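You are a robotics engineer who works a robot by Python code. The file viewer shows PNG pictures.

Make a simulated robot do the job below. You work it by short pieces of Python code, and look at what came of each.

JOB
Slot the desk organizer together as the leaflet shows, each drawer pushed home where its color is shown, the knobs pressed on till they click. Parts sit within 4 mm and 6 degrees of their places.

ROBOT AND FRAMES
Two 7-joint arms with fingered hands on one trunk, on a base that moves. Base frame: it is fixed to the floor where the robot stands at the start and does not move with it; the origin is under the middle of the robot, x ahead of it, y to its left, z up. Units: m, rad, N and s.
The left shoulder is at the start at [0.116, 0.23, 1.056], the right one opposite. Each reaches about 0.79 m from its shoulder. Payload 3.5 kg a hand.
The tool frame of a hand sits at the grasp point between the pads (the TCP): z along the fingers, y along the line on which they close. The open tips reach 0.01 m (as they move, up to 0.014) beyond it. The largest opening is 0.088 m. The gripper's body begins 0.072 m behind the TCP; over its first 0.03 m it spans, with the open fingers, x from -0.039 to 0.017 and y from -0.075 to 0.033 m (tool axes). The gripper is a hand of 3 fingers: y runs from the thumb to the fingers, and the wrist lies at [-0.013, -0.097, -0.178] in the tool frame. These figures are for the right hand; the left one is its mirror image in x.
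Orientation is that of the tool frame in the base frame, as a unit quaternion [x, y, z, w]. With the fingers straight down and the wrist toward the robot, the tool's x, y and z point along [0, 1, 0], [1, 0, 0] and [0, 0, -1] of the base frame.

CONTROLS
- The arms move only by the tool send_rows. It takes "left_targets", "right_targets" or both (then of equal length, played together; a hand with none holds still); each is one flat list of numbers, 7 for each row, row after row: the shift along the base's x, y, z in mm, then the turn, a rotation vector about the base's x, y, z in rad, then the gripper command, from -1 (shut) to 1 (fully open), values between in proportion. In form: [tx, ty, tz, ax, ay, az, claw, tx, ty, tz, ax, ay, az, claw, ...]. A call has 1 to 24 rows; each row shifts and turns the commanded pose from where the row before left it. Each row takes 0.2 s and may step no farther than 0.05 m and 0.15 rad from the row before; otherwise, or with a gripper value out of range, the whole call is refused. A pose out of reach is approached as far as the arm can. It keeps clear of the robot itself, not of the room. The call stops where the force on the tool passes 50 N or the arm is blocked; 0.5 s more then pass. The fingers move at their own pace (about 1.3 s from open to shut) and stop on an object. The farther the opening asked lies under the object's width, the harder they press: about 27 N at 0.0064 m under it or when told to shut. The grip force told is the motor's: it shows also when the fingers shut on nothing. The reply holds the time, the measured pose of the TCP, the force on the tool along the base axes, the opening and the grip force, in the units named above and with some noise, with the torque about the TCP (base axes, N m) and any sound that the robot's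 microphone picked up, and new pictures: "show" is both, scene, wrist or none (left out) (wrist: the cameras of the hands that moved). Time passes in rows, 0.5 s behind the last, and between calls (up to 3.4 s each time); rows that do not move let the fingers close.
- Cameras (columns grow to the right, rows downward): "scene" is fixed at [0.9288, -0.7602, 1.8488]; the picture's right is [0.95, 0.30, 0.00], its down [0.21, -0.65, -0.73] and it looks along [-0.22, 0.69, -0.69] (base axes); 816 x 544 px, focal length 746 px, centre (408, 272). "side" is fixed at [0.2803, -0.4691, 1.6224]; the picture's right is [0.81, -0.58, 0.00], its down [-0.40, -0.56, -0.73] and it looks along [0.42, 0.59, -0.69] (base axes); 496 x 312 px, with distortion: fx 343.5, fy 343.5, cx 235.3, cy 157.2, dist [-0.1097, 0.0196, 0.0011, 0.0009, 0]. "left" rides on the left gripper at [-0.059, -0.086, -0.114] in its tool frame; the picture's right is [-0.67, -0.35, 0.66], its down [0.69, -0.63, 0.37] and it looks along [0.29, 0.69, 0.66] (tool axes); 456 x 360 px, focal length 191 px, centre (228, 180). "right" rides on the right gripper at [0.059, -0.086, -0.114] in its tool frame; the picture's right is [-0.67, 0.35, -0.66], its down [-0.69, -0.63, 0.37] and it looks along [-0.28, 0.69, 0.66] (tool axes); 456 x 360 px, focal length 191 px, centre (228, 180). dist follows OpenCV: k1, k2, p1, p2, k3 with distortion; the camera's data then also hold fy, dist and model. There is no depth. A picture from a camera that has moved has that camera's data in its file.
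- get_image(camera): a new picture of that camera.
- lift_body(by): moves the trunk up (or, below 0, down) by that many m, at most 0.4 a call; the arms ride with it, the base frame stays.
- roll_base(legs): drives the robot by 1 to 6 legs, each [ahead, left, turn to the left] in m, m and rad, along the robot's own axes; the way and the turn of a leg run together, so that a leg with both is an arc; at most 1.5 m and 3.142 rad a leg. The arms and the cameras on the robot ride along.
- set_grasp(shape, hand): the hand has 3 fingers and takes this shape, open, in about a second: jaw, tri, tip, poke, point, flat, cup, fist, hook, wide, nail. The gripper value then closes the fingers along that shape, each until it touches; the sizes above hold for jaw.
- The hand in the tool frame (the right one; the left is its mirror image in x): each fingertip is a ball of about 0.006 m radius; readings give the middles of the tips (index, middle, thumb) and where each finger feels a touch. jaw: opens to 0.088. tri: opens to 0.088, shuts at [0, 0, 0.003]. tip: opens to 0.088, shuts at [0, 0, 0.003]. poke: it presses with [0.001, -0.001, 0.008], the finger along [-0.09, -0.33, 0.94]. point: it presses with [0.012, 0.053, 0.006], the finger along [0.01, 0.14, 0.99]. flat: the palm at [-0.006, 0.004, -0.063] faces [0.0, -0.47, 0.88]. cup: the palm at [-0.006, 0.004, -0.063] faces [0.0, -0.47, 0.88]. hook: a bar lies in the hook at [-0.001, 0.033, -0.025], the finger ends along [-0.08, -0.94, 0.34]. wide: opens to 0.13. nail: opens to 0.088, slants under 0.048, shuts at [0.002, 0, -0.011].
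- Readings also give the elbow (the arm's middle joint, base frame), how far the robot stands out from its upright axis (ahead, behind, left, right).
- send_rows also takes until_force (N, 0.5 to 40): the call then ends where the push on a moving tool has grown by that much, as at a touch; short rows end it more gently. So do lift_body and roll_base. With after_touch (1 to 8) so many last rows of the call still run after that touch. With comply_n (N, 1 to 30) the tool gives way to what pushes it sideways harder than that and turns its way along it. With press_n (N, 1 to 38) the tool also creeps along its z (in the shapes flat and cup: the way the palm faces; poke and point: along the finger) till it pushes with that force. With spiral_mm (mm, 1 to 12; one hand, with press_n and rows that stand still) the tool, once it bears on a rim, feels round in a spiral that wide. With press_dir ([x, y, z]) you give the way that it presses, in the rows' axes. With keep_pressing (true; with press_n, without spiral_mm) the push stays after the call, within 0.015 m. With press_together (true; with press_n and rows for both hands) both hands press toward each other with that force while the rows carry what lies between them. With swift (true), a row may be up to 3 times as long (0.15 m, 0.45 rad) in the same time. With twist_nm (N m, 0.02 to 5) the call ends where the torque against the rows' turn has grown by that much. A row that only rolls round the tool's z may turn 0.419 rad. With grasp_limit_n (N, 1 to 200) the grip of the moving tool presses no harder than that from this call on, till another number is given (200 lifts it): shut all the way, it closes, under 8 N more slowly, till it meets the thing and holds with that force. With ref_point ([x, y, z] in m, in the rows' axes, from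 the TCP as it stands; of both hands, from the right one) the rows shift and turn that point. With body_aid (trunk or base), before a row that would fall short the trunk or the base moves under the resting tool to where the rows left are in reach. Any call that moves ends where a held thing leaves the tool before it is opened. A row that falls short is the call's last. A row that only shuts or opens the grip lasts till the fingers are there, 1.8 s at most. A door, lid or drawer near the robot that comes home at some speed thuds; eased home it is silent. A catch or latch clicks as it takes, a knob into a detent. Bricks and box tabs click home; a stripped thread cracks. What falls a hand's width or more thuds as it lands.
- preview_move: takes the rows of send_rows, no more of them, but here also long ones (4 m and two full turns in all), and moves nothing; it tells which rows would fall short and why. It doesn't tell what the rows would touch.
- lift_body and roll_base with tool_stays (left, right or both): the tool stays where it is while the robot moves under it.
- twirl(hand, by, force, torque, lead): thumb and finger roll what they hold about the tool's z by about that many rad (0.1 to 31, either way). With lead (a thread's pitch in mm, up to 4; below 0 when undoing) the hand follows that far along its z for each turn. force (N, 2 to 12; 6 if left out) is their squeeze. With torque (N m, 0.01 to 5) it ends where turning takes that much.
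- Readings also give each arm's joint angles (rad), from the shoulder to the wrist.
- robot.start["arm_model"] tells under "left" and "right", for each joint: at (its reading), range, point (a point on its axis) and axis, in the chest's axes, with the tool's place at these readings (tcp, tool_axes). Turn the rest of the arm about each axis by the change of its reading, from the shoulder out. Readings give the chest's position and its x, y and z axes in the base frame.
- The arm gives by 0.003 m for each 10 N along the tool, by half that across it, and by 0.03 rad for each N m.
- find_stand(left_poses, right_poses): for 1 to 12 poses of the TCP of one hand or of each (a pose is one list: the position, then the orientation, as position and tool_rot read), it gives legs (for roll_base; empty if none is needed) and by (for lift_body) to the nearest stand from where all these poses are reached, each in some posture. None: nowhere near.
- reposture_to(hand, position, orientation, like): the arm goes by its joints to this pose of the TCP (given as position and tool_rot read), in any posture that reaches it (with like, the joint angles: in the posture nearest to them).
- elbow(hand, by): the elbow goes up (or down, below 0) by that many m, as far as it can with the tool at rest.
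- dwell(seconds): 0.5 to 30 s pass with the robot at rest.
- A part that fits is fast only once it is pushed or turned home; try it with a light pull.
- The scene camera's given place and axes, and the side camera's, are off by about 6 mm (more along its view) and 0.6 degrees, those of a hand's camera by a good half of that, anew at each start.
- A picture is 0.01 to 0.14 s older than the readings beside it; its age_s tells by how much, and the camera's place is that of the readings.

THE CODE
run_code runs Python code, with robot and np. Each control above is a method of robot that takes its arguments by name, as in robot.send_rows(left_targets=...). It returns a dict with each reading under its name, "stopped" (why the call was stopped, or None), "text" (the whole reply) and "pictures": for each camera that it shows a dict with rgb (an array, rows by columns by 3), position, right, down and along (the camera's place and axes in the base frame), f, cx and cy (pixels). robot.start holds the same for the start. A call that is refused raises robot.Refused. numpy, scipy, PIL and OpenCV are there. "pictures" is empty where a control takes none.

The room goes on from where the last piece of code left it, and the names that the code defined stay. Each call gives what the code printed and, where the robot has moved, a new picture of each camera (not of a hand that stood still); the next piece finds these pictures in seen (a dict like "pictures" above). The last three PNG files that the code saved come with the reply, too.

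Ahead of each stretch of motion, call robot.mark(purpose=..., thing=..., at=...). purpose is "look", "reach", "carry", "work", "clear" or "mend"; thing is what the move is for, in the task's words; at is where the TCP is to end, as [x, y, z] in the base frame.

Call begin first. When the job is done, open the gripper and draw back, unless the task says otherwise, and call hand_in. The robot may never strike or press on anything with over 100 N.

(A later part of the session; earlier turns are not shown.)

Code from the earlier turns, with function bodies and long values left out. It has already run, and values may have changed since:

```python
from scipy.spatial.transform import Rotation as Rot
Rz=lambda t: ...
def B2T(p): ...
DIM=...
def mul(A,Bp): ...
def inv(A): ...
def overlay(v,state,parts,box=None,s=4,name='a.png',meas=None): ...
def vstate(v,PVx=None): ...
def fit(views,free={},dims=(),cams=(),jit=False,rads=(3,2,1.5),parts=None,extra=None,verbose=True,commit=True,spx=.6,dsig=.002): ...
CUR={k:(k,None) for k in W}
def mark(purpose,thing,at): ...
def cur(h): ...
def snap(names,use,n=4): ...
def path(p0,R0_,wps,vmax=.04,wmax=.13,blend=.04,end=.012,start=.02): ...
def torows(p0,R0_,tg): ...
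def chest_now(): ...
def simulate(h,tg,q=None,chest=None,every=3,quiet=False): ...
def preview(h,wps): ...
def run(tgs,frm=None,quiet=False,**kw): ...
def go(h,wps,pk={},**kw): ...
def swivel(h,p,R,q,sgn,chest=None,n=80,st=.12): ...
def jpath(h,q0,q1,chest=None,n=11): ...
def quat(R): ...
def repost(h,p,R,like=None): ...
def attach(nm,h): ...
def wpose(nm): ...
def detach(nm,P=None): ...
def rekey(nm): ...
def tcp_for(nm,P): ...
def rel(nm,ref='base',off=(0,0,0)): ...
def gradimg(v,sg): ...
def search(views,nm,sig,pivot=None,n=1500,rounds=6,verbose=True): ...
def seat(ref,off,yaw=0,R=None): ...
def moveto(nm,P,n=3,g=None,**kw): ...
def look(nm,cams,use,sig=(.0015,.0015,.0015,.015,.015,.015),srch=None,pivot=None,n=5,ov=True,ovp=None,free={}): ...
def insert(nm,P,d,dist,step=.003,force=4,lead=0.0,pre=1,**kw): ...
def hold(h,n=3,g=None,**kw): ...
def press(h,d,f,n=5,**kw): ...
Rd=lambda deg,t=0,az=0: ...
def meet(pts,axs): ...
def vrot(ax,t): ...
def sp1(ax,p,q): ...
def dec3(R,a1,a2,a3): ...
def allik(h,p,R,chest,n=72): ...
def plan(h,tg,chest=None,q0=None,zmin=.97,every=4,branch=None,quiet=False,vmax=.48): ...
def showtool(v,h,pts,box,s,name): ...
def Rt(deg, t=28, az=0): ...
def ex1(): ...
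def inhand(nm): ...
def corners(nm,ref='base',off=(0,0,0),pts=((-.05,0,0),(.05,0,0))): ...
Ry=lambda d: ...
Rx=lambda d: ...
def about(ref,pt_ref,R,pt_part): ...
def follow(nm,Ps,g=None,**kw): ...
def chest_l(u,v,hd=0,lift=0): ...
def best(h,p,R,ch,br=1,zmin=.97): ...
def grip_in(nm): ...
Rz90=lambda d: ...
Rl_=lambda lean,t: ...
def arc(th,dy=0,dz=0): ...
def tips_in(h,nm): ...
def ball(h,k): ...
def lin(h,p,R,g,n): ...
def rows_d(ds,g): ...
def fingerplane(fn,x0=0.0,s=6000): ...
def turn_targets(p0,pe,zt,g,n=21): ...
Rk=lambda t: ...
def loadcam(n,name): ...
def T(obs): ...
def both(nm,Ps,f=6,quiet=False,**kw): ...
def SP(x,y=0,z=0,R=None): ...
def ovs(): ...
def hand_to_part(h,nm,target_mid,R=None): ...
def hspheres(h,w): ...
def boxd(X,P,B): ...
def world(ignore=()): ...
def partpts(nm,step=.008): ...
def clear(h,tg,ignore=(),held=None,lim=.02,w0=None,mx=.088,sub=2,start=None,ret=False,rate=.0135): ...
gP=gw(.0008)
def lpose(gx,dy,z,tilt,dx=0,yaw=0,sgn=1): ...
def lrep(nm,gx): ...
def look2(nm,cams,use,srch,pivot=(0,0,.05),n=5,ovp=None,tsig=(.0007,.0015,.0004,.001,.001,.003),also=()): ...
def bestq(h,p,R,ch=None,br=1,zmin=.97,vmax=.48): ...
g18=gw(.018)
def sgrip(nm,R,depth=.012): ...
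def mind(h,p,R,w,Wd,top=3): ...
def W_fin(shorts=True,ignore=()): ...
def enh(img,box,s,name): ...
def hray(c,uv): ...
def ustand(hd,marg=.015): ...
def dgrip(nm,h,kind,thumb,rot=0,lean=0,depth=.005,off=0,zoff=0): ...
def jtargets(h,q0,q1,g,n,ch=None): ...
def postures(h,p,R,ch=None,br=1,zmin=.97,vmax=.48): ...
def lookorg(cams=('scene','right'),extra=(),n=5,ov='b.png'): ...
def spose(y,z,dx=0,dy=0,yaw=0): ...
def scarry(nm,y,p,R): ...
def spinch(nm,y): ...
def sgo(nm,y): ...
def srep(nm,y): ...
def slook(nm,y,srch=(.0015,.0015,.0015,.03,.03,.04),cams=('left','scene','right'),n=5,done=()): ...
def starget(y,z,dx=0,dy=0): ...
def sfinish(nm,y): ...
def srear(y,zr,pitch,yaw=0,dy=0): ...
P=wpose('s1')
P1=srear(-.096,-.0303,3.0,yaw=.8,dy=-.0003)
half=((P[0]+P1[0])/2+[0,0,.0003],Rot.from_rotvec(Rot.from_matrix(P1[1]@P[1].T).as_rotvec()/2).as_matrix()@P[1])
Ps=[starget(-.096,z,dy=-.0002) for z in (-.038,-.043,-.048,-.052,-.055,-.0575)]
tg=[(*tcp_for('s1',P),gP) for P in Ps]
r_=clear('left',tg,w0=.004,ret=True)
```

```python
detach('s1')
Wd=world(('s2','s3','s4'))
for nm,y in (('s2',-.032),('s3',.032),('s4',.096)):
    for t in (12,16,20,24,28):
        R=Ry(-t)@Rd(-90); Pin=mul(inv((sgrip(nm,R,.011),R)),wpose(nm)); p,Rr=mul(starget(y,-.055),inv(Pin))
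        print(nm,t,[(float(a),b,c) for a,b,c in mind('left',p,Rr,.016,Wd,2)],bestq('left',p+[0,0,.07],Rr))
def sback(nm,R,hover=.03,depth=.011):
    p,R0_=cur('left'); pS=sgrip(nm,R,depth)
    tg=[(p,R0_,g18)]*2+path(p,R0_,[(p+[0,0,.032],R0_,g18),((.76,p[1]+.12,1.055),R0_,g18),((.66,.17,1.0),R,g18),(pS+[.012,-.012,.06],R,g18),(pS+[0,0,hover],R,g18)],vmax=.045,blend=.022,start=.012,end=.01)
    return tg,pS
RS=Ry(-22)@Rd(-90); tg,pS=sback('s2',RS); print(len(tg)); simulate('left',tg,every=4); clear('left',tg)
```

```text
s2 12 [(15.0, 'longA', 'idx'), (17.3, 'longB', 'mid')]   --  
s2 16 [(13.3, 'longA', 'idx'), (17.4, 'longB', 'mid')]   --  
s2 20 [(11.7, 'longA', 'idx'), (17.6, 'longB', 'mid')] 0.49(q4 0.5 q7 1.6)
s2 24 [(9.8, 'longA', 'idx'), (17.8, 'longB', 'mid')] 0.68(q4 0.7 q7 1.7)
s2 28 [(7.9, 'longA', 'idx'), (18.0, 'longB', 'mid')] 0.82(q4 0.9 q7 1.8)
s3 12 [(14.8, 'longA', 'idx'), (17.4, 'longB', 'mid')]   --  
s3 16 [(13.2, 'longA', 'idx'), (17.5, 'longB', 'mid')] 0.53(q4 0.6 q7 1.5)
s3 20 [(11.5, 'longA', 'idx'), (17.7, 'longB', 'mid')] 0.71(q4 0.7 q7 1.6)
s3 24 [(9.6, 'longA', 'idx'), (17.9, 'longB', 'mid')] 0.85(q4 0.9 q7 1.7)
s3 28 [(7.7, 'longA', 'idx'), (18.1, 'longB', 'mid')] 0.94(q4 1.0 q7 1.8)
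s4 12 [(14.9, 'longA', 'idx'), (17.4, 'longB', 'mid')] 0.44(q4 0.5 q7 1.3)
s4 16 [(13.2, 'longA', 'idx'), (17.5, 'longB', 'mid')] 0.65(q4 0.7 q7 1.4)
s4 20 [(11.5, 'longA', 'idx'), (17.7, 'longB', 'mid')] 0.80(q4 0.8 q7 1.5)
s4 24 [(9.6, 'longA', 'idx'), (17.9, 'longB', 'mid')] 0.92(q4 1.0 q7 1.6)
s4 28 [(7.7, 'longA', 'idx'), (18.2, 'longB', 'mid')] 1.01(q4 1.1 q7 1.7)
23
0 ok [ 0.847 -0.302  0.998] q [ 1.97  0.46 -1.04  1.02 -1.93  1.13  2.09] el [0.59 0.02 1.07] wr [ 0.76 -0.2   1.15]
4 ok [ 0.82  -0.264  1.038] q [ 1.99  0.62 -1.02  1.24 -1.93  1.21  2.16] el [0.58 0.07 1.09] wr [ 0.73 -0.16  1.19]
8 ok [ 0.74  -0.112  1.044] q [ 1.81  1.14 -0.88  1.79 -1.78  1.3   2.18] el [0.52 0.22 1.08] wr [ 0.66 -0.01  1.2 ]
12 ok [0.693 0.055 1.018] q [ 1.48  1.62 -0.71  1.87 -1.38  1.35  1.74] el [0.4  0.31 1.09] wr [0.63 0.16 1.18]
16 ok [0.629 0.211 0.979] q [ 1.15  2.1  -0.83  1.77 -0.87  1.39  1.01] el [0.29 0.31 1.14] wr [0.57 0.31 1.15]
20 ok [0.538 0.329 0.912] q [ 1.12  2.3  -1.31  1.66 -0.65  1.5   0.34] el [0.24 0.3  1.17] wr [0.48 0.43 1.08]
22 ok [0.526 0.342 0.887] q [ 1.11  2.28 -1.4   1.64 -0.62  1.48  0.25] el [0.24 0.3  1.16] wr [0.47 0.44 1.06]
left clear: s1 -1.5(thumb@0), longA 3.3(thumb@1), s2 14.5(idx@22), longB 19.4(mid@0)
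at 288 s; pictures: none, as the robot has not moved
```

```python
def sback(nm,R,depth=.011):
    p,R0_=cur('left'); pS=sgrip(nm,R,depth)
    tg=[(p,R0_,g18)]*2+path(p,R0_,[(p+[0,0,.032],R0_,g18),((.76,p[1]+.12,1.055),R0_,g18),((.66,.17,1.0),R,g18),(pS+[.015,-.015,.065],R,g18),(pS+[0,0,.032],R,g18)],vmax=.045,blend=.022,start=.012,end=.016)
    tg+=[(pS+[0,0,z],R,g18) for z in (.019,.008,.002,0)]
    return tg,pS
RS=Ry(-24)@Rd(-90); tg,pS=sback('s2',RS); simulate('left',tg,quiet=True)
r_=clear('left',tg,ret=True,ignore=('s1',)); print({k:round(v[0]*1e3,1) for k,v in r_.items()})
assert all(v[0]>.002 for v in r_.values())
mark('reach','short divider',pS)
m=run({'left':tg})
for k in ('s2','s3','s4'): rekey(k)
Vs=snap(['left','scene'],['s2','s3','s4'],4)
fit(Vs,{CUR[k][0]:(.001,.001,0,.005,0,.003) for k in ('s2','s3','s4')},rads=(3,2,1.5),jit=True)
overlay(Vs[0],vstate(Vs[0]),['s2','s3','s4'],name='a.png'); print(tips_in('left','s2'))
```

```text
{'longA': np.float64(3.3), 'longB': np.float64(19.4), 's2': np.float64(5.1), 's3': np.float64(13.1)}
left p [0.5253 0.3426 0.8582] y [ 0.001 -1.     0.001] z [ 0.405 -0.    -0.914] F [0.9 0.4 0. ] M [0.02 0.01 0.02] w 0.0185 gf 0.1
   q [ 1.19  2.26 -1.53  1.68 -0.59  1.38  0.22] el [0.24  0.308 1.155] tips [[-0.0049, 0.0155, 0.003], [0.0088, 0.0153, 0.0032], [-0.0007, -0.0161, 0.0019]]
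  > left joints allow a turn about the tool's z of: [3.491, -1.571]
   err mm [-0.2  0.8  1.4] deg [-0.04  0.1   0.05]
views: [('left', 287, 0.2), ('scene', 20, 0.27)]
s2#202 [0.5285 0.3423 0.8107] rv [ 0.4  0.  -0.2] moved [ 0.8 -0.2  0.   0.1  0.  -0.1] sd [0.3 0.4 0.  0.2 0.  0.1]
s3#203 [0.5287 0.3905 0.8106] rv [0.3 0.  0. ] moved [-0.   0.5  0.   0.4  0.   0. ] sd [0.3 0.4 0.  0.2 0.  0.1]
s4#204 [0.5286 0.4374 0.8107] rv [ 0.  -0.   0.1] moved [ 0.4 -0.1  0.   0.   0.   0.1] sd [0.7 0.4 0.  0.3 0.  0.2]
[[ -6.3 -15.   42.9]
 [  6.3 -14.7  48.3]
 [ -3.1  16.7  45.4]]
at 297 s; pictures: scene, left, side, a.png
```

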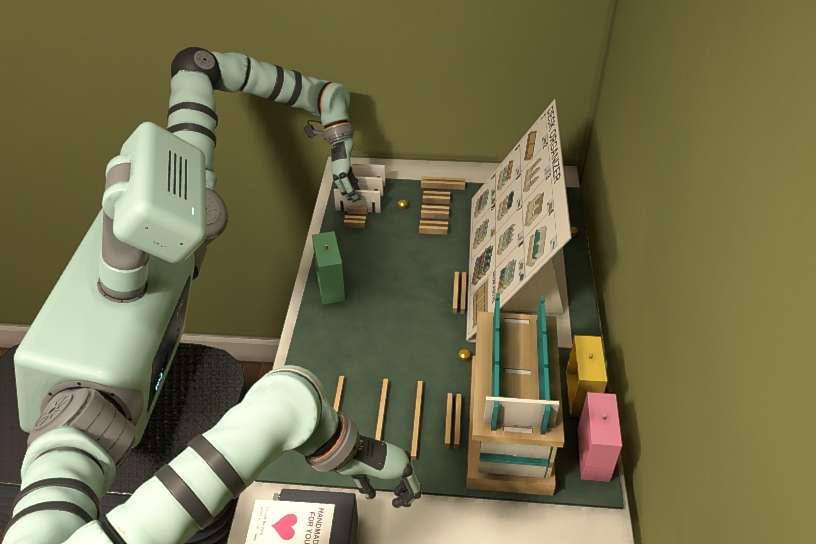

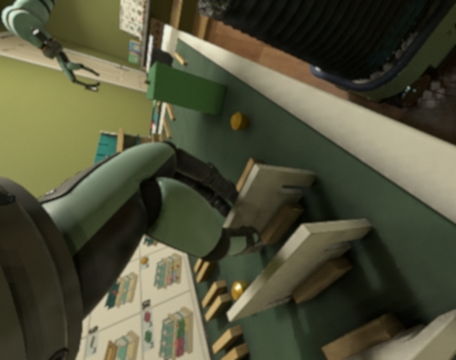

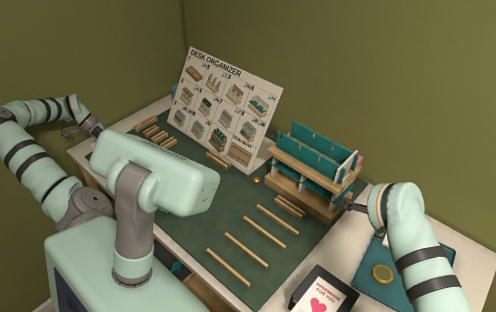

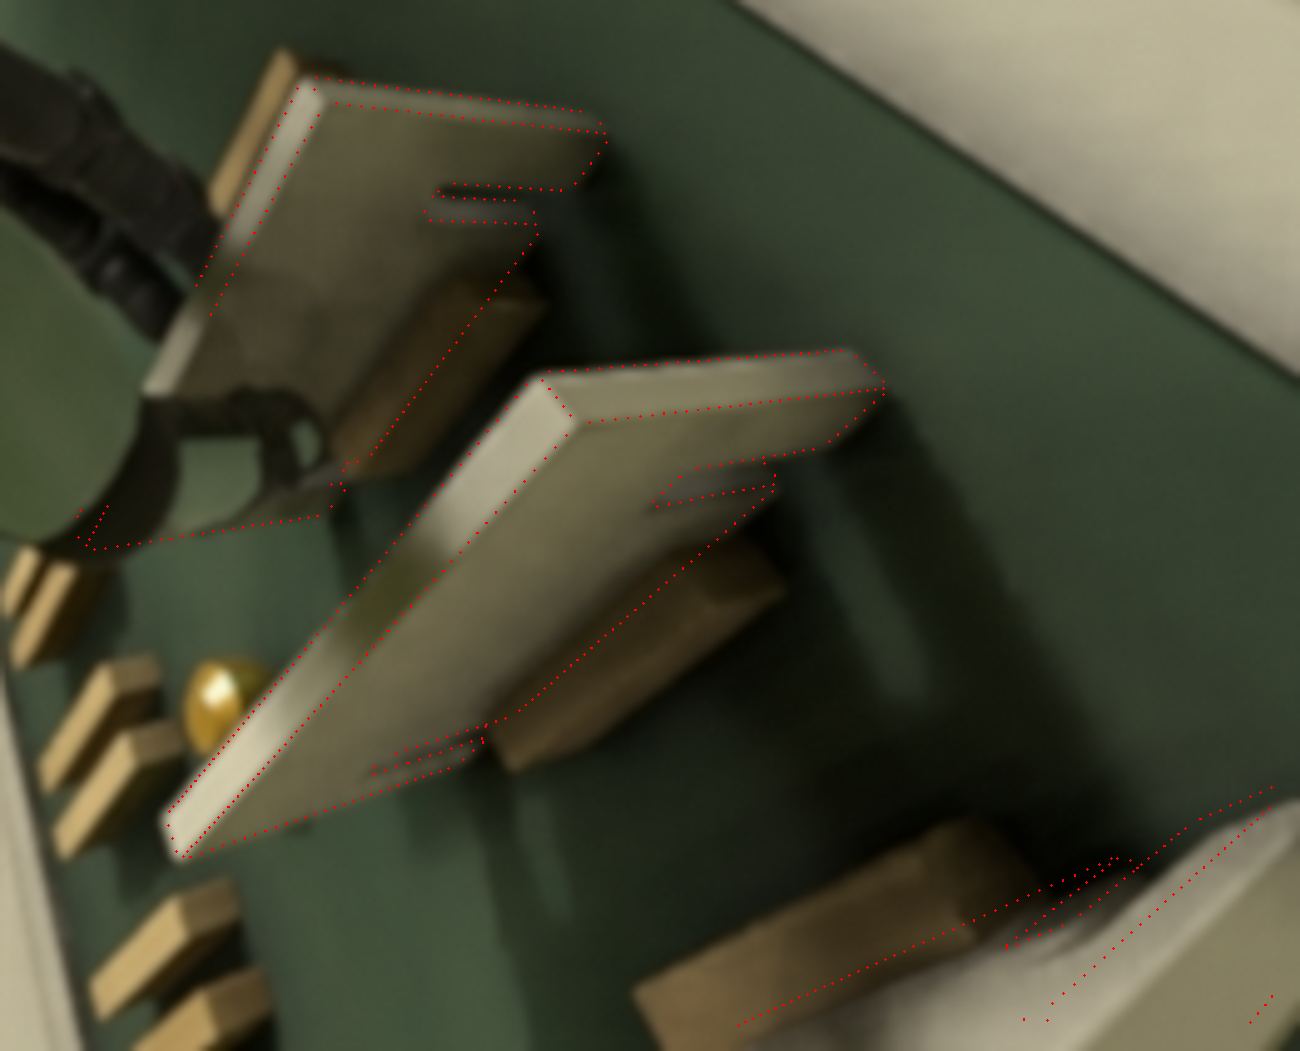

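```python
def spinch(nm,y,R,depth=.0115):
    p=sgrip(nm,R,depth); mark('carry','short divider',spose(y,.045)[0])
    m=run({'left':[(p,R,gP)]*3},quiet=True); print('w',m['left_grip_width'],'gf',m['left_gripper_force'],m['left_touch'],B2T(m['left_ft_force']).round(1))
    return all(t is not None for t in m['left_touch']) and m['left_gripper_force']>5
def scarry(nm,y,p,R):
    Pin=mul(inv((p,R)),wpose(nm)); ph,Rh=mul(starget(y,.005),inv(Pin))
    tg=[(p+[0,0,.005],R,gP),(p+[0,0,.016],R,gP)]
    tg+=path(tg[-1][0],R,[(p+[.01,-.012,.075],R,gP),((.66,.17,1.01),Rh,gP),((.765,ph[1]+.11,1.078),Rh,gP),(ph+[-.012,.012,.013],Rh,gP),(ph,Rh,gP)],vmax=.042,blend=.03,start=.018,end=.007)
    return tg,Pin
if spinch('s2',-.032,RS):
    sgo('s2',-.032); Vs=slook('s2',-.032,done=('s1',))
```

```text
w 0.0 gf 10.4 [[-0.0051, 0.0009, 0.0032], [0.0086, 0.0006, 0.0041], [-0.0001, -0.0049, 0.0036]] [ 0.6 -0.1 -0.1]
{'table*': np.float64(2.5), 'longA*': np.float64(4.8), 'longB*': np.float64(5.3)}
left p [ 0.8514 -0.2354  1.0608] y [-0.002 -1.     0.002] z [ 0.407 -0.003 -0.914] F [-0.5  0.8 -1.3] M [-0.01  0.01  0.  ] w 0.0016 gf 10.3
   q [ 2.1   0.51 -0.99  0.79 -1.84  1.5   1.77] el [0.575 0.024 1.115] tips [[-0.0072, 0.0031, 0.0038], [0.0087, 0.0052, 0.003], [0.0007, -0.0087, 0.0016]]
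  > left_touch: [[-0.0069, 0.0004, 0.0026], [0.0088, 0.0016, 0.0023], [-0.0013, -0.006, 0.003]]
  > left joints allow a turn about the tool's z of: [0.175, -0.698]
   err mm [ 1.2  2.3 -2.5] deg [ 0.28 -0.1  -0.22]
[[-0.0069, 0.0004, 0.0026], [0.0088, 0.0016, 0.0023], [-0.0013, -0.006, 0.003]]
search s2 273.6 -> 424.4 [-0.1 -0.4 -1.4  1.7 -1.4  4.5]
top [ 0.8517 -0.2031  0.9554]
longA in top mm [ 0.87 -0.15 -7.53] deg [ 0.08 -0.83  0.02]
longB in top mm [ 0.65  0.45 -7.64] deg [ 0.04 -0.38 -0.11]
s2 in top mm [-0.27  5.16 59.98] deg [ 3.61  1.37 -3.09]
   at longA (du,dv,z over its top) mm [-0.2  7.4  5.2]
   at longB (du,dv,z over its top) mm [-0.4  3.   3.5]
at 303 s; pictures: scene, left, side, a.png, b.png
```

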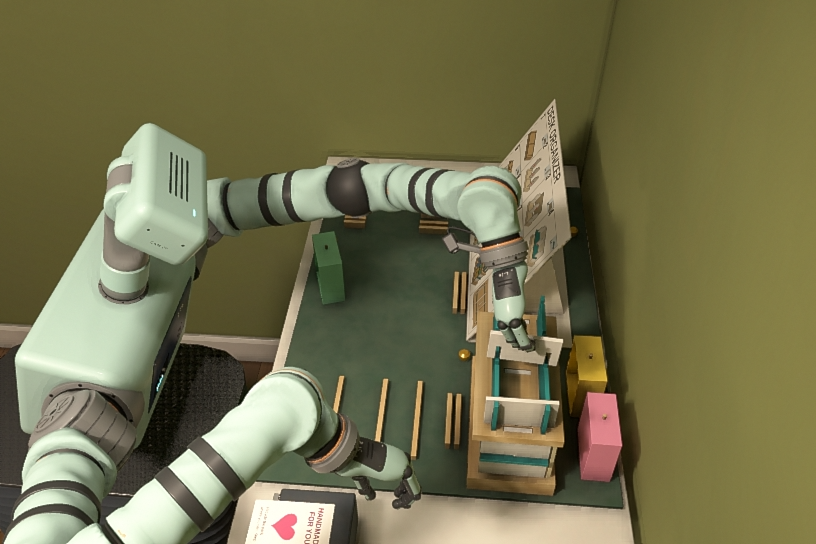

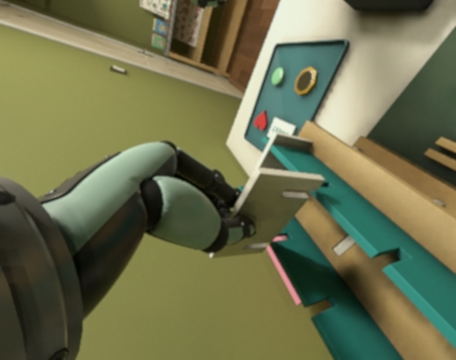

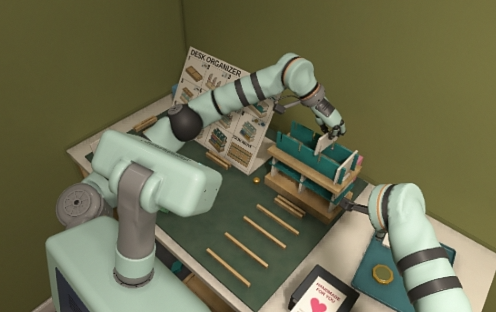

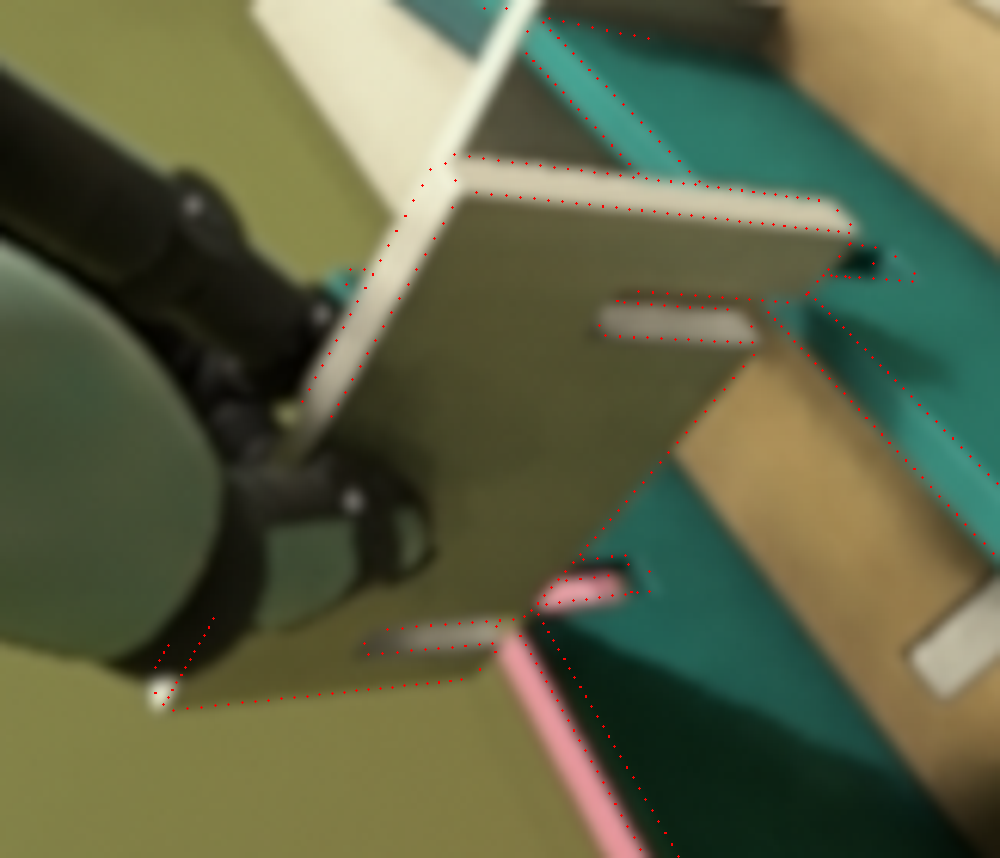

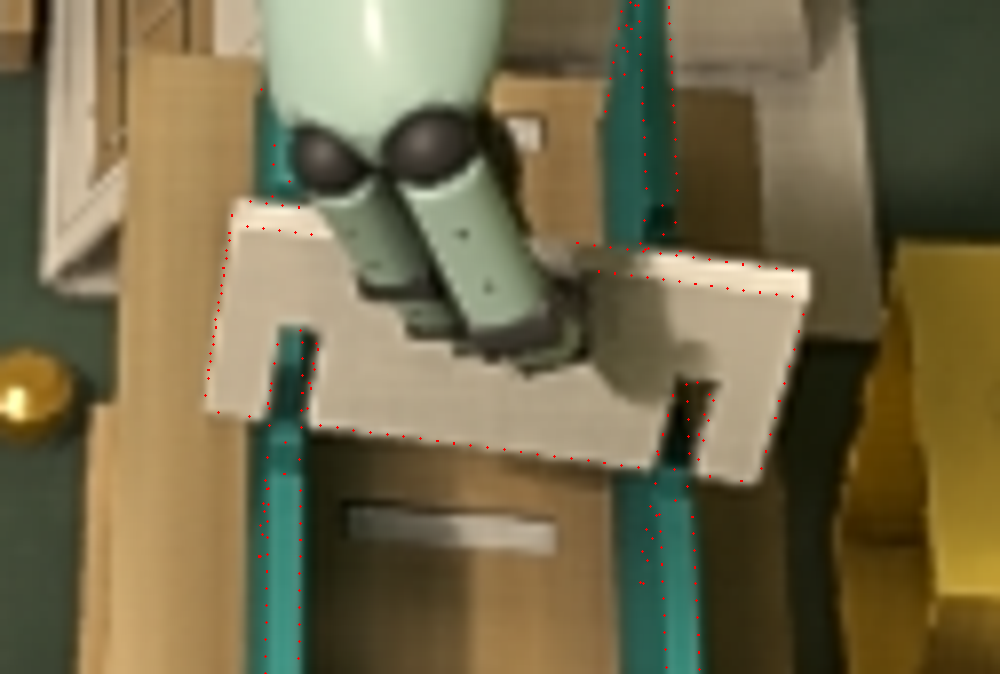

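```python
def sstage1(nm,y,z0=.003):
    P=wpose(nm); P1=starget(y,z0); half=((P[0]+P1[0])/2,Rot.from_rotvec(Rot.from_matrix(P1[1]@P[1].T).as_rotvec()/2).as_matrix()@P[1])
    return follow(nm,[half,P1]+[starget(y,z,dy=-.0002) for z in (.001,-.002,-.007,-.014,-.020,-.0235)])
m=sstage1('s2',-.032)
Vs=slook('s2',-.032,srch=(.0008,.001,.001,.02,.02,.02),done=('s1',))
```

```text
left p [ 0.8487 -0.2392  1.0341] y [ 0.061 -0.996  0.067] z [ 0.434 -0.034 -0.9  ] F [-0.2 -0.4 -0.6] M [-0.    0.04  0.01] w 0.0008 gf 10.0
   q [ 1.99  0.57 -0.96  1.02 -1.9   1.35  2.  ] el [0.585 0.053 1.091] tips [[-0.004, 0.0052, 0.0036], [0.0076, 0.0051, 0.0033], [0.0003, -0.0078, 0.0018]]
  > left_touch: [[-0.0037, 0.0007, 0.0039], [0.0079, 0.002, 0.003], [0.0006, -0.0045, 0.0031]]
  > left joints allow a turn about the tool's z of: [0.349, -0.698]
   err mm [-1.9 -1.3  1. ] deg [ 0.01 -0.06  0.02]
search s2 197.3 -> 362.8 [ 0.8  0.6  0.4  3.2  1.9 -4.7]
top [ 0.8515 -0.2026  0.9549]
longA in top mm [ 0.67 -0.59 -7.44] deg [0.03 0.34 0.08]
longB in top mm [ 0.5   0.4  -7.56] deg [ 0.04 -0.08 -0.07]
s2 in top mm [ 1.17 -1.58 33.04] deg [ 1.54 -1.44  6.67]
   at longA (du,dv,z over its top) mm [  0.3  -4.9 -23.6]
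   at longB (du,dv,z over its top) mm [  0.6   2.2 -21.7]
at 305 s; pictures: scene, left, side, a.png, b.png, c.png
```

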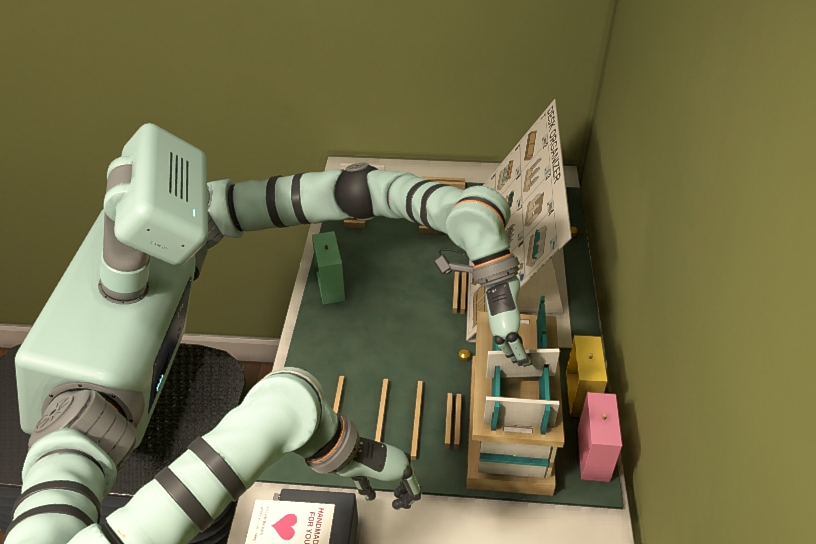

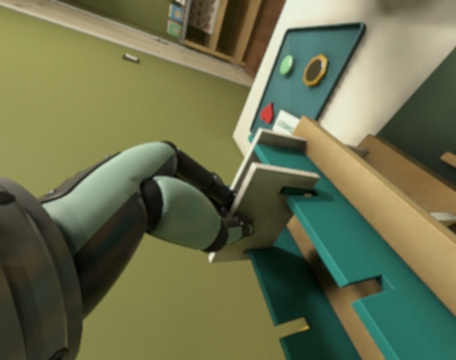

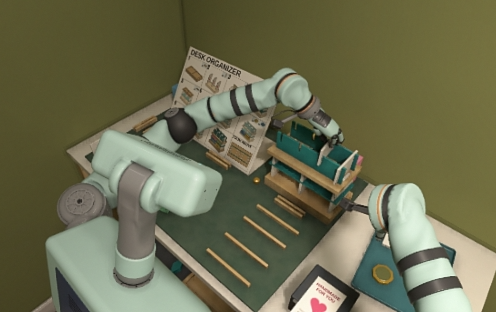

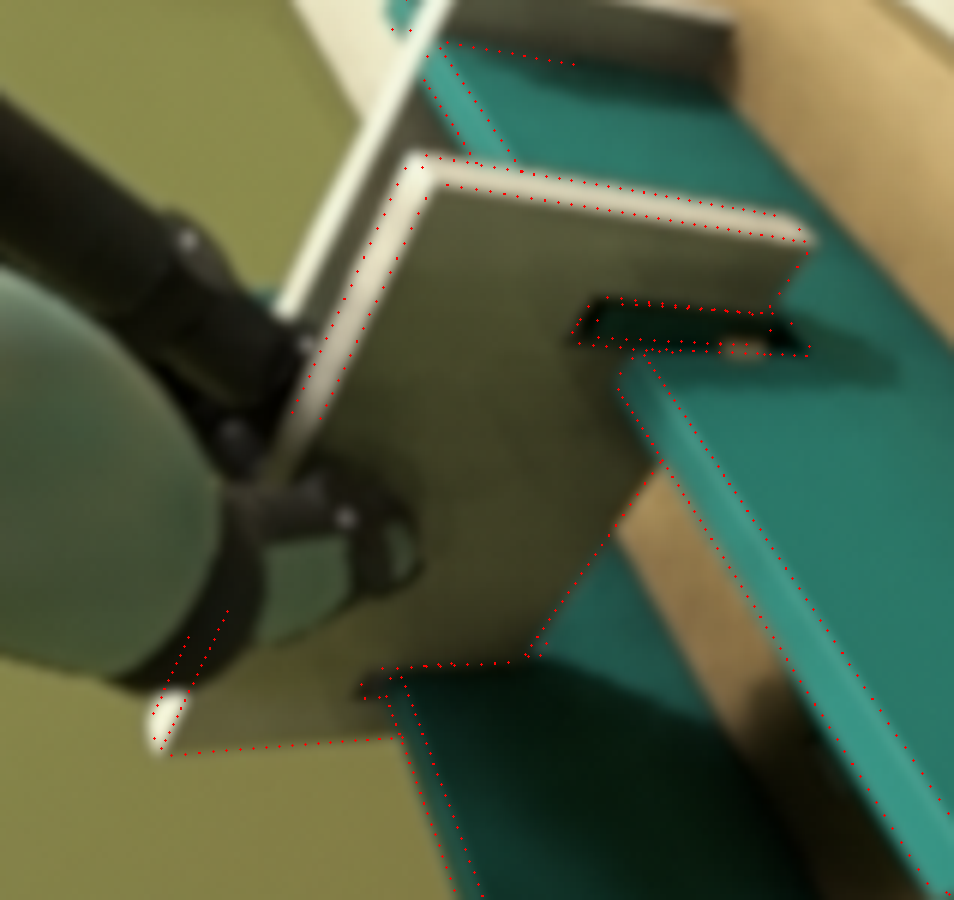

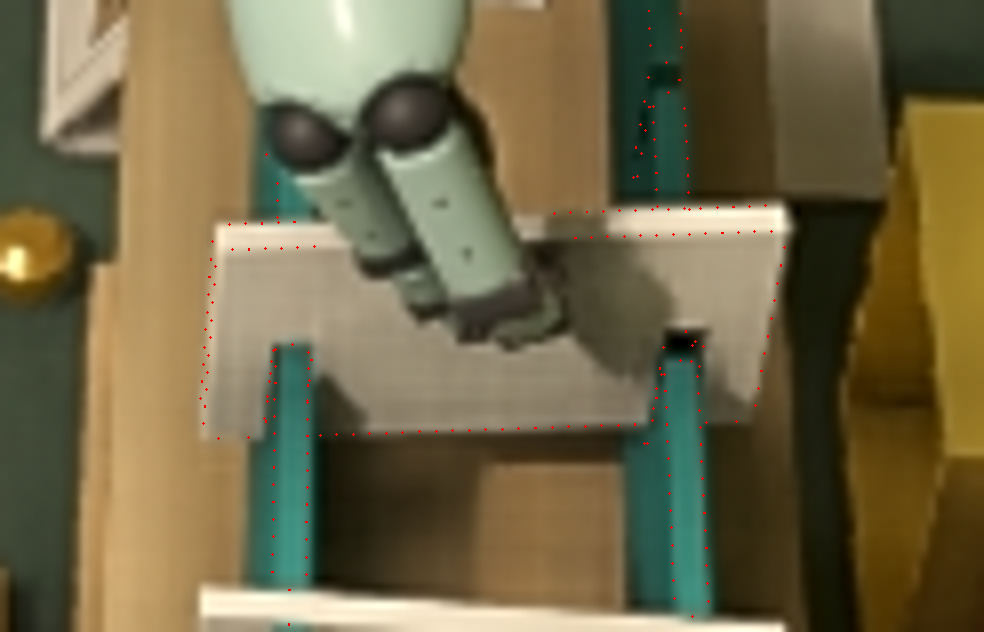

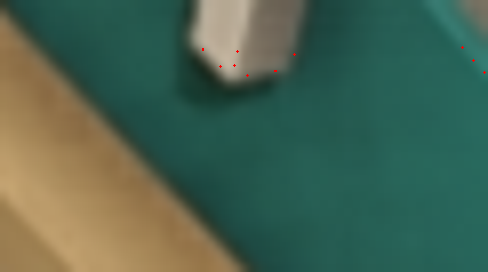

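```python
m=moveto('s2',starget(-.032,-.0235),n=3)
Vs=slook('s2',-.032,srch=(.0008,.001,.001,.02,.02,.04),done=('s1',))
```

```text
left p [ 0.8499 -0.2366  1.0332] y [-0.041 -0.994  0.101] z [ 0.403 -0.108 -0.909] F [ 0.1 -0.2  0.1] M [ 0.    0.   -0.02] w 0.0008 gf 10.3
   q [ 1.97  0.56 -0.92  0.94 -1.8   1.39  1.82] el [0.584 0.051 1.083] tips [[-0.004, 0.0052, 0.0036], [0.0076, 0.0051, 0.0033], [0.0003, -0.0078, 0.0018]]
  > left_touch: [[-0.0035, 0.0012, 0.0043], [0.0085, 0.0021, 0.0022], [0.0001, -0.0043, 0.0031]]
  > left joints allow a turn about the tool's z of: [0.349, -0.698]
   err mm [ 0.7 -0.4 -0.2] deg [-0.37  0.21 -0.11]
search s2 337.0 -> 391.2 [-1.4 -0.2 -0.4 -0.2  1.  -0.3]
top [ 0.8517 -0.2026  0.9549]
longA in top mm [ 0.2  -0.36 -7.51] deg [0.01 0.26 0.07]
longB in top mm [ 0.36  0.42 -7.59] deg [ 0.04 -0.08 -0.06]
s2 in top mm [ 0.71 -0.74 31.39] deg [-0.32 -0.69  0.62]
   at longA (du,dv,z over its top) mm [  0.2  -0.7 -24.7]
   at longB (du,dv,z over its top) mm [  0.6  -0.6 -23.8]
at 307 s; pictures: scene, left, side, a.png, b.png, c.png
```

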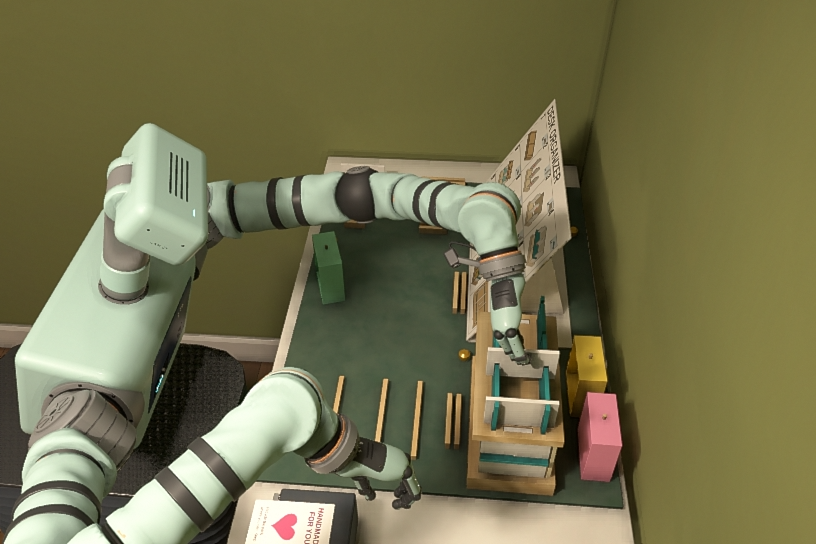

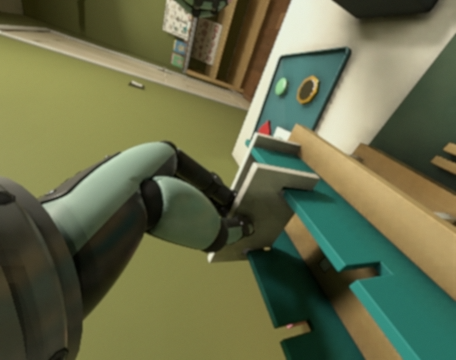

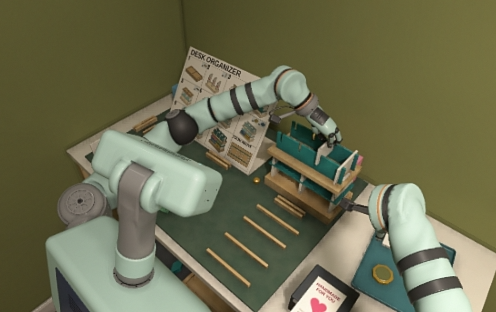

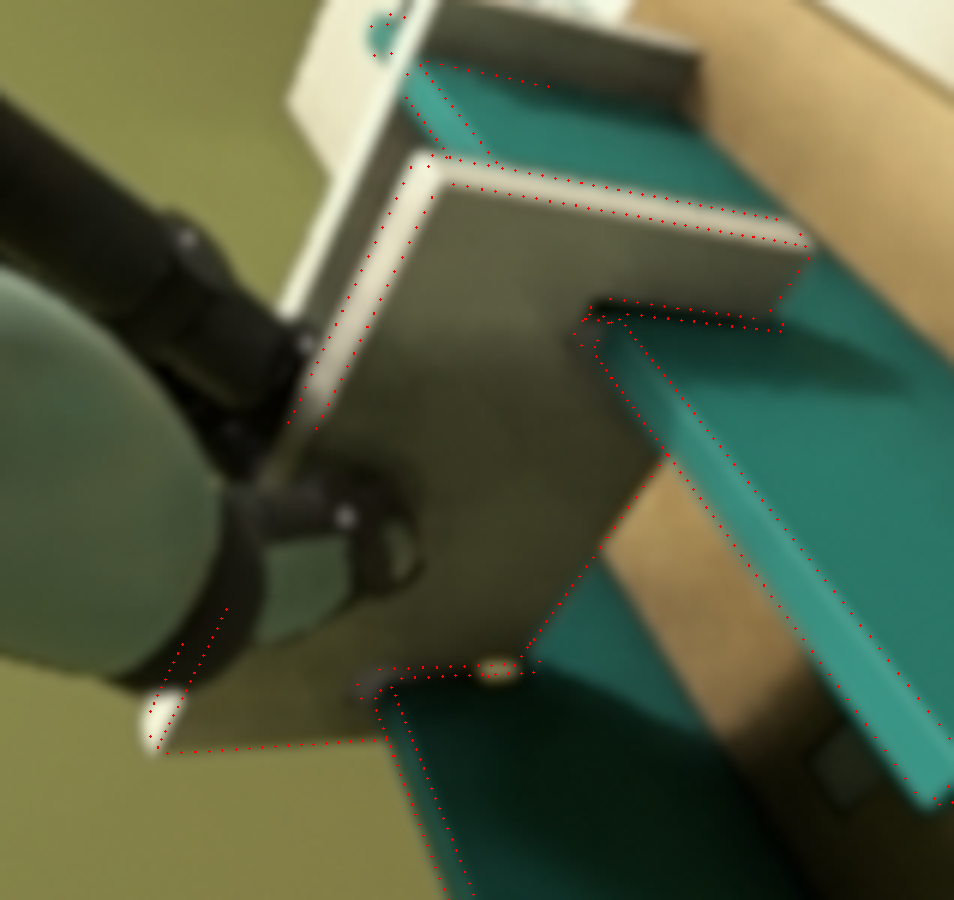

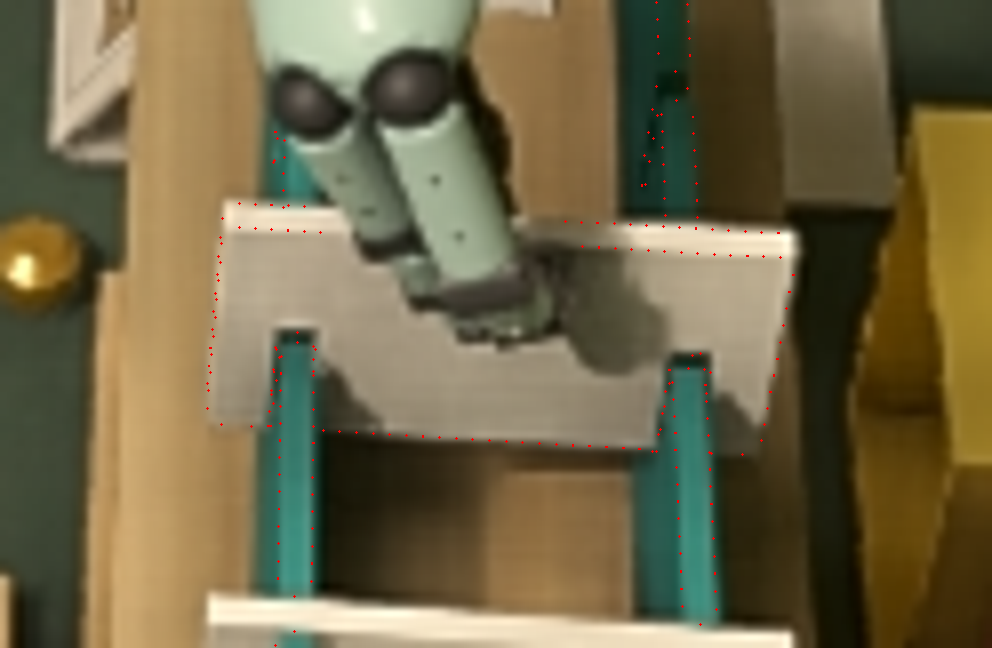

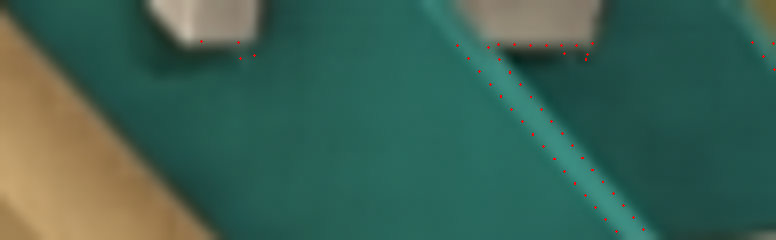

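```python
def sstage2(nm,y,done,dy=-.0002):
    mark('work','short divider',cur('left')[0]-[0,0,.032])
    m=follow(nm,[starget(y,z,dy=dy) for z in (-.025,-.0268,-.0286,-.031)],quiet=True)
    Vs=slook(nm,y,srch=(.0008,.001,.001,.02,.03,.03),done=done,n=3)
    P=wpose(nm); zs=[(mul(inv(wpose(k)),P)[0]+mul(inv(wpose(k)),P)[1]@[x,0,0])[2]-DIM['lH'] for k,x in (('longA',-.035),('longB',.035))]
    if max(zs)<-.0293:
        m=follow(nm,[starget(y,z,dy=dy) for z in (-.035,-.040,-.045,-.050,-.054,-.0575)],until_force=3.5)
        Vs=slook(nm,y,srch=(.0008,.001,.0015,.02,.02,.02),done=done,n=3)
    else: print('NOT ENGAGED',zs)
sstage2('s2',-.032,('s1',))
```

```text
search s2 354.9 -> 365.9 [ 0.1  0.4 -0.4 -0.3 -0.1 -0.1]
top [ 0.8516 -0.2027  0.9551]
longA in top mm [ 0.04 -0.1  -7.66] deg [0.02 0.07 0.06]
longB in top mm [ 0.32  0.64 -7.6 ] deg [ 0.04  0.03 -0.05]
s2 in top mm [ 0.96  0.28 24.96] deg [ 0.11 -0.08  0.4 ]
   at longA (du,dv,z over its top) mm [  0.7   0.3 -30.6]
   at longB (du,dv,z over its top) mm [  0.8   0.  -30.6]
STOPPED: stopped in row 6 (left hand): the force on the tool changed by as much as was asked; the commanded pose now lies on the row's line, as far along as the tool got
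left p [ 0.8484 -0.2351  1.0016] y [-0.042 -0.995  0.091] z [ 0.394 -0.101 -0.914] F [0.3 0.6 1.6] M [-0.01  0.02 -0.01] w 0.0009 gf 10.0
   q [ 1.91  0.57 -0.93  1.   -1.81  1.35  1.84] el [0.587 0.058 1.065] tips [[-0.004, 0.0052, 0.0036], [0.0076, 0.0051, 0.0033], [0.0003, -0.0078, 0.0018]]
  > left_touch: [[-0.0046, 0.0013, 0.0048], [0.0074, 0.0019, 0.0029], [0.0002, -0.0038, 0.0027]]
  > left joints allow a turn about the tool's z of: [0.349, -0.698]
  > stopped in row 6 (left hand): the force on the tool changed by as much as was asked; the commanded pose now lies on the row's line, as far along as the tool got
   err mm [-0.9  0.7  1.6] deg [ 0.12  0.02 -0.19]
search s2 264.9 -> 320.2 [ 1.1 -1.  -1.  -0.2  0.1 -0.2]
top [ 0.8516 -0.2017  0.9547]
longA in top mm [ 0.23  0.22 -7.55] deg [ 0.01 -0.22  0.05]
longB in top mm [ 0.44  0.72 -7.34] deg [ 0.05 -0.13 -0.07]
s2 in top mm [0.39 0.13 1.38] deg [-0.45 -0.39  0.41]
   at longA (du,dv,z over its top) mm [  0.   -0.2 -54.5]
   at longB (du,dv,z over its top) mm [  0.1  -0.2 -54.2]
at 310 s; pictures: scene, left, side, a.png, b.png, c.png
```

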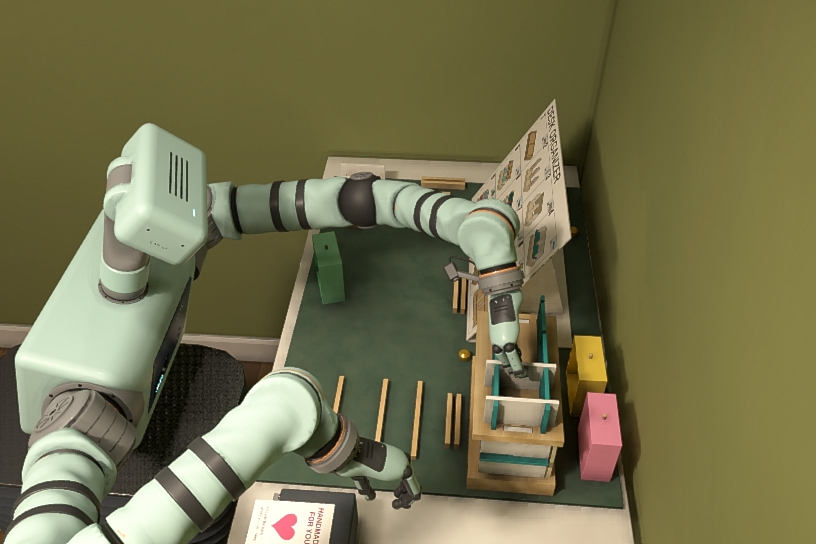

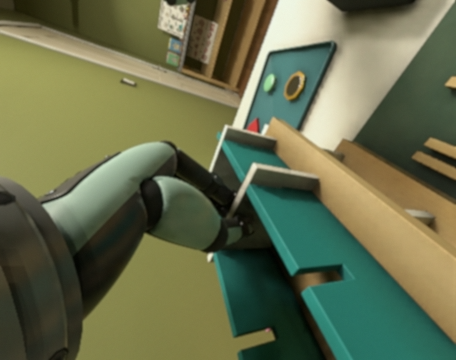

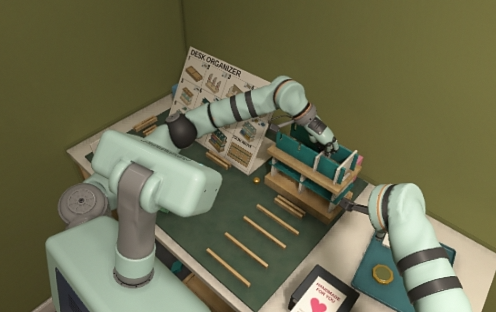

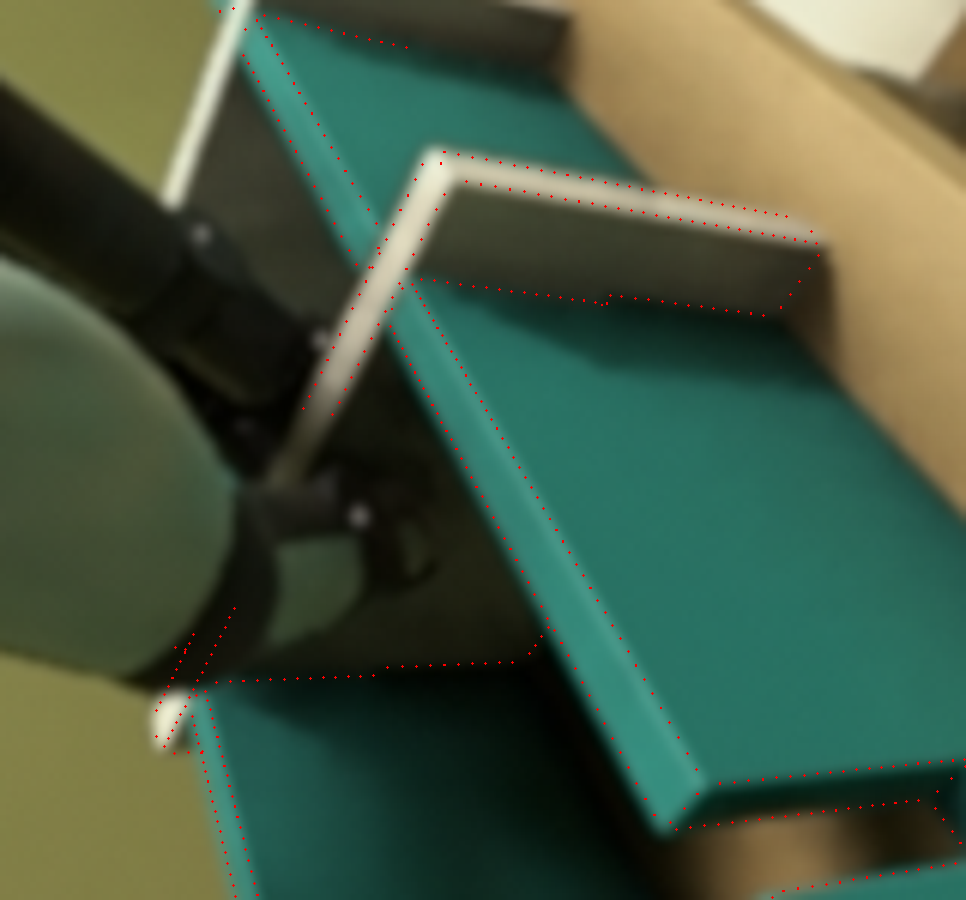

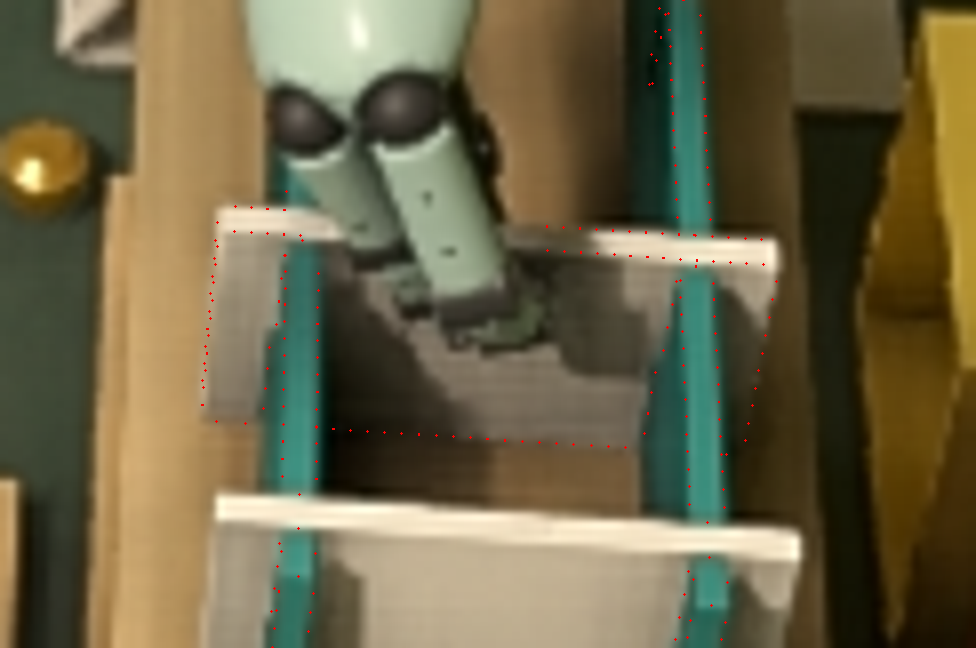

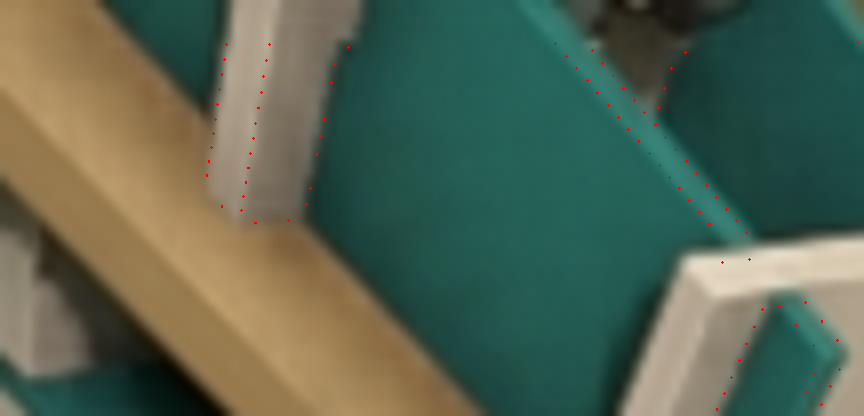

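```python
detach('s2')
RS=Ry(-22)@Rd(-90); tg,pS=sback('s3',RS); simulate('left',tg,every=5)
r_=clear('left',tg,ret=True,ignore=('s2',)); print({k:round(v[0]*1e3,1) for k,v in r_.items()})
assert all(v[0]>.002 for v in r_.values())
mark('reach','short divider',pS)
m=run({'left':tg})
for k in ('s3','s4'): rekey(k)
Vs=snap(['left','scene'],['s3','s4'],4)
search(Vs,'s4',(.001,.002,0,.005,0,.003),n=400)
fit(Vs,{CUR[k][0]:(.001,.001,0,.005,0,.003) for k in ('s3','s4')},rads=(3,2,1.5),jit=True)
overlay(Vs[0],vstate(Vs[0]),['s3','s4'],name='a.png'); print(tips_in('left','s3'))
```

```text
0 ok [ 0.848 -0.235  1.002] q [ 1.91  0.56 -0.93  0.97 -1.8   1.35  1.82] el [0.59 0.05 1.06] wr [ 0.79 -0.12  1.16]
5 ok [ 0.795 -0.162  1.047] q [ 1.87  0.85 -0.86  1.35 -1.77  1.45  1.94] el [0.57 0.14 1.08] wr [ 0.74 -0.05  1.21]
10 ok [0.708 0.034 1.026] q [ 1.49  1.46 -0.63  1.77 -1.5   1.51  1.74] el [0.44 0.29 1.07] wr [0.65 0.14 1.19]
15 ok [0.625 0.231 0.977] q [ 0.94  2.15 -0.72  1.7  -0.77  1.41  0.88] el [0.28 0.31 1.16] wr [0.57 0.33 1.15]
20 ok [0.533 0.384 0.902] q [ 0.93  2.21 -1.27  1.4  -0.63  1.67  0.11] el [0.27 0.3  1.16] wr [0.48 0.48 1.07]
25 ok [0.527 0.39  0.857] q [ 0.92  2.15 -1.37  1.4  -0.57  1.58  0.04] el [0.28 0.31 1.14] wr [0.47 0.49 1.03]
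{'longA': np.float64(9.8), 'longB': np.float64(19.6), 's3': np.float64(5.1), 's4': np.float64(12.5)}
left p [0.5261 0.3917 0.8572] y [ 0.003 -1.     0.006] z [ 0.371 -0.004 -0.929] F [ 0.5 -1.  -0.3] M [ 0.02  0.01 -0.03] w 0.0184 gf 0.2
   q [ 0.96  2.17 -1.41  1.41 -0.58  1.58  0.05] el [0.271 0.316 1.146] tips [[-0.0045, 0.0152, 0.0025], [0.0093, 0.0146, 0.0029], [-0.0002, -0.016, 0.0024]]
  > left joints allow a turn about the tool's z of: [4.014, -1.92]
   err mm [-0.5  1.9  0.4] deg [-0.32  0.25  0.18]
search s4 286.7 -> 323.5 [ 0.   0.7  0.   0.   0.  -0.1]
views: [('left', 271, 0.16), ('scene', 20, 0.15)]
s3#232 [0.5282 0.3905 0.8106] rv [0.4 0.  0. ] moved [-0.5 -0.   0.   0.1  0.  -0. ] sd [0.3 0.4 0.  0.2 0.  0.1]
s4#233 [0.5282 0.4382 0.8107] rv [ 0.3 -0.  -0. ] moved [-0.4  0.2  0.   0.2  0.  -0. ] sd [0.3 0.4 0.  0.2 0.  0.1]
[[ -5.3 -13.7  42.8]
 [  7.7 -13.   47.5]
 [ -1.4  17.5  44.1]]
at 318 s; pictures: scene, left, side, a.png
```

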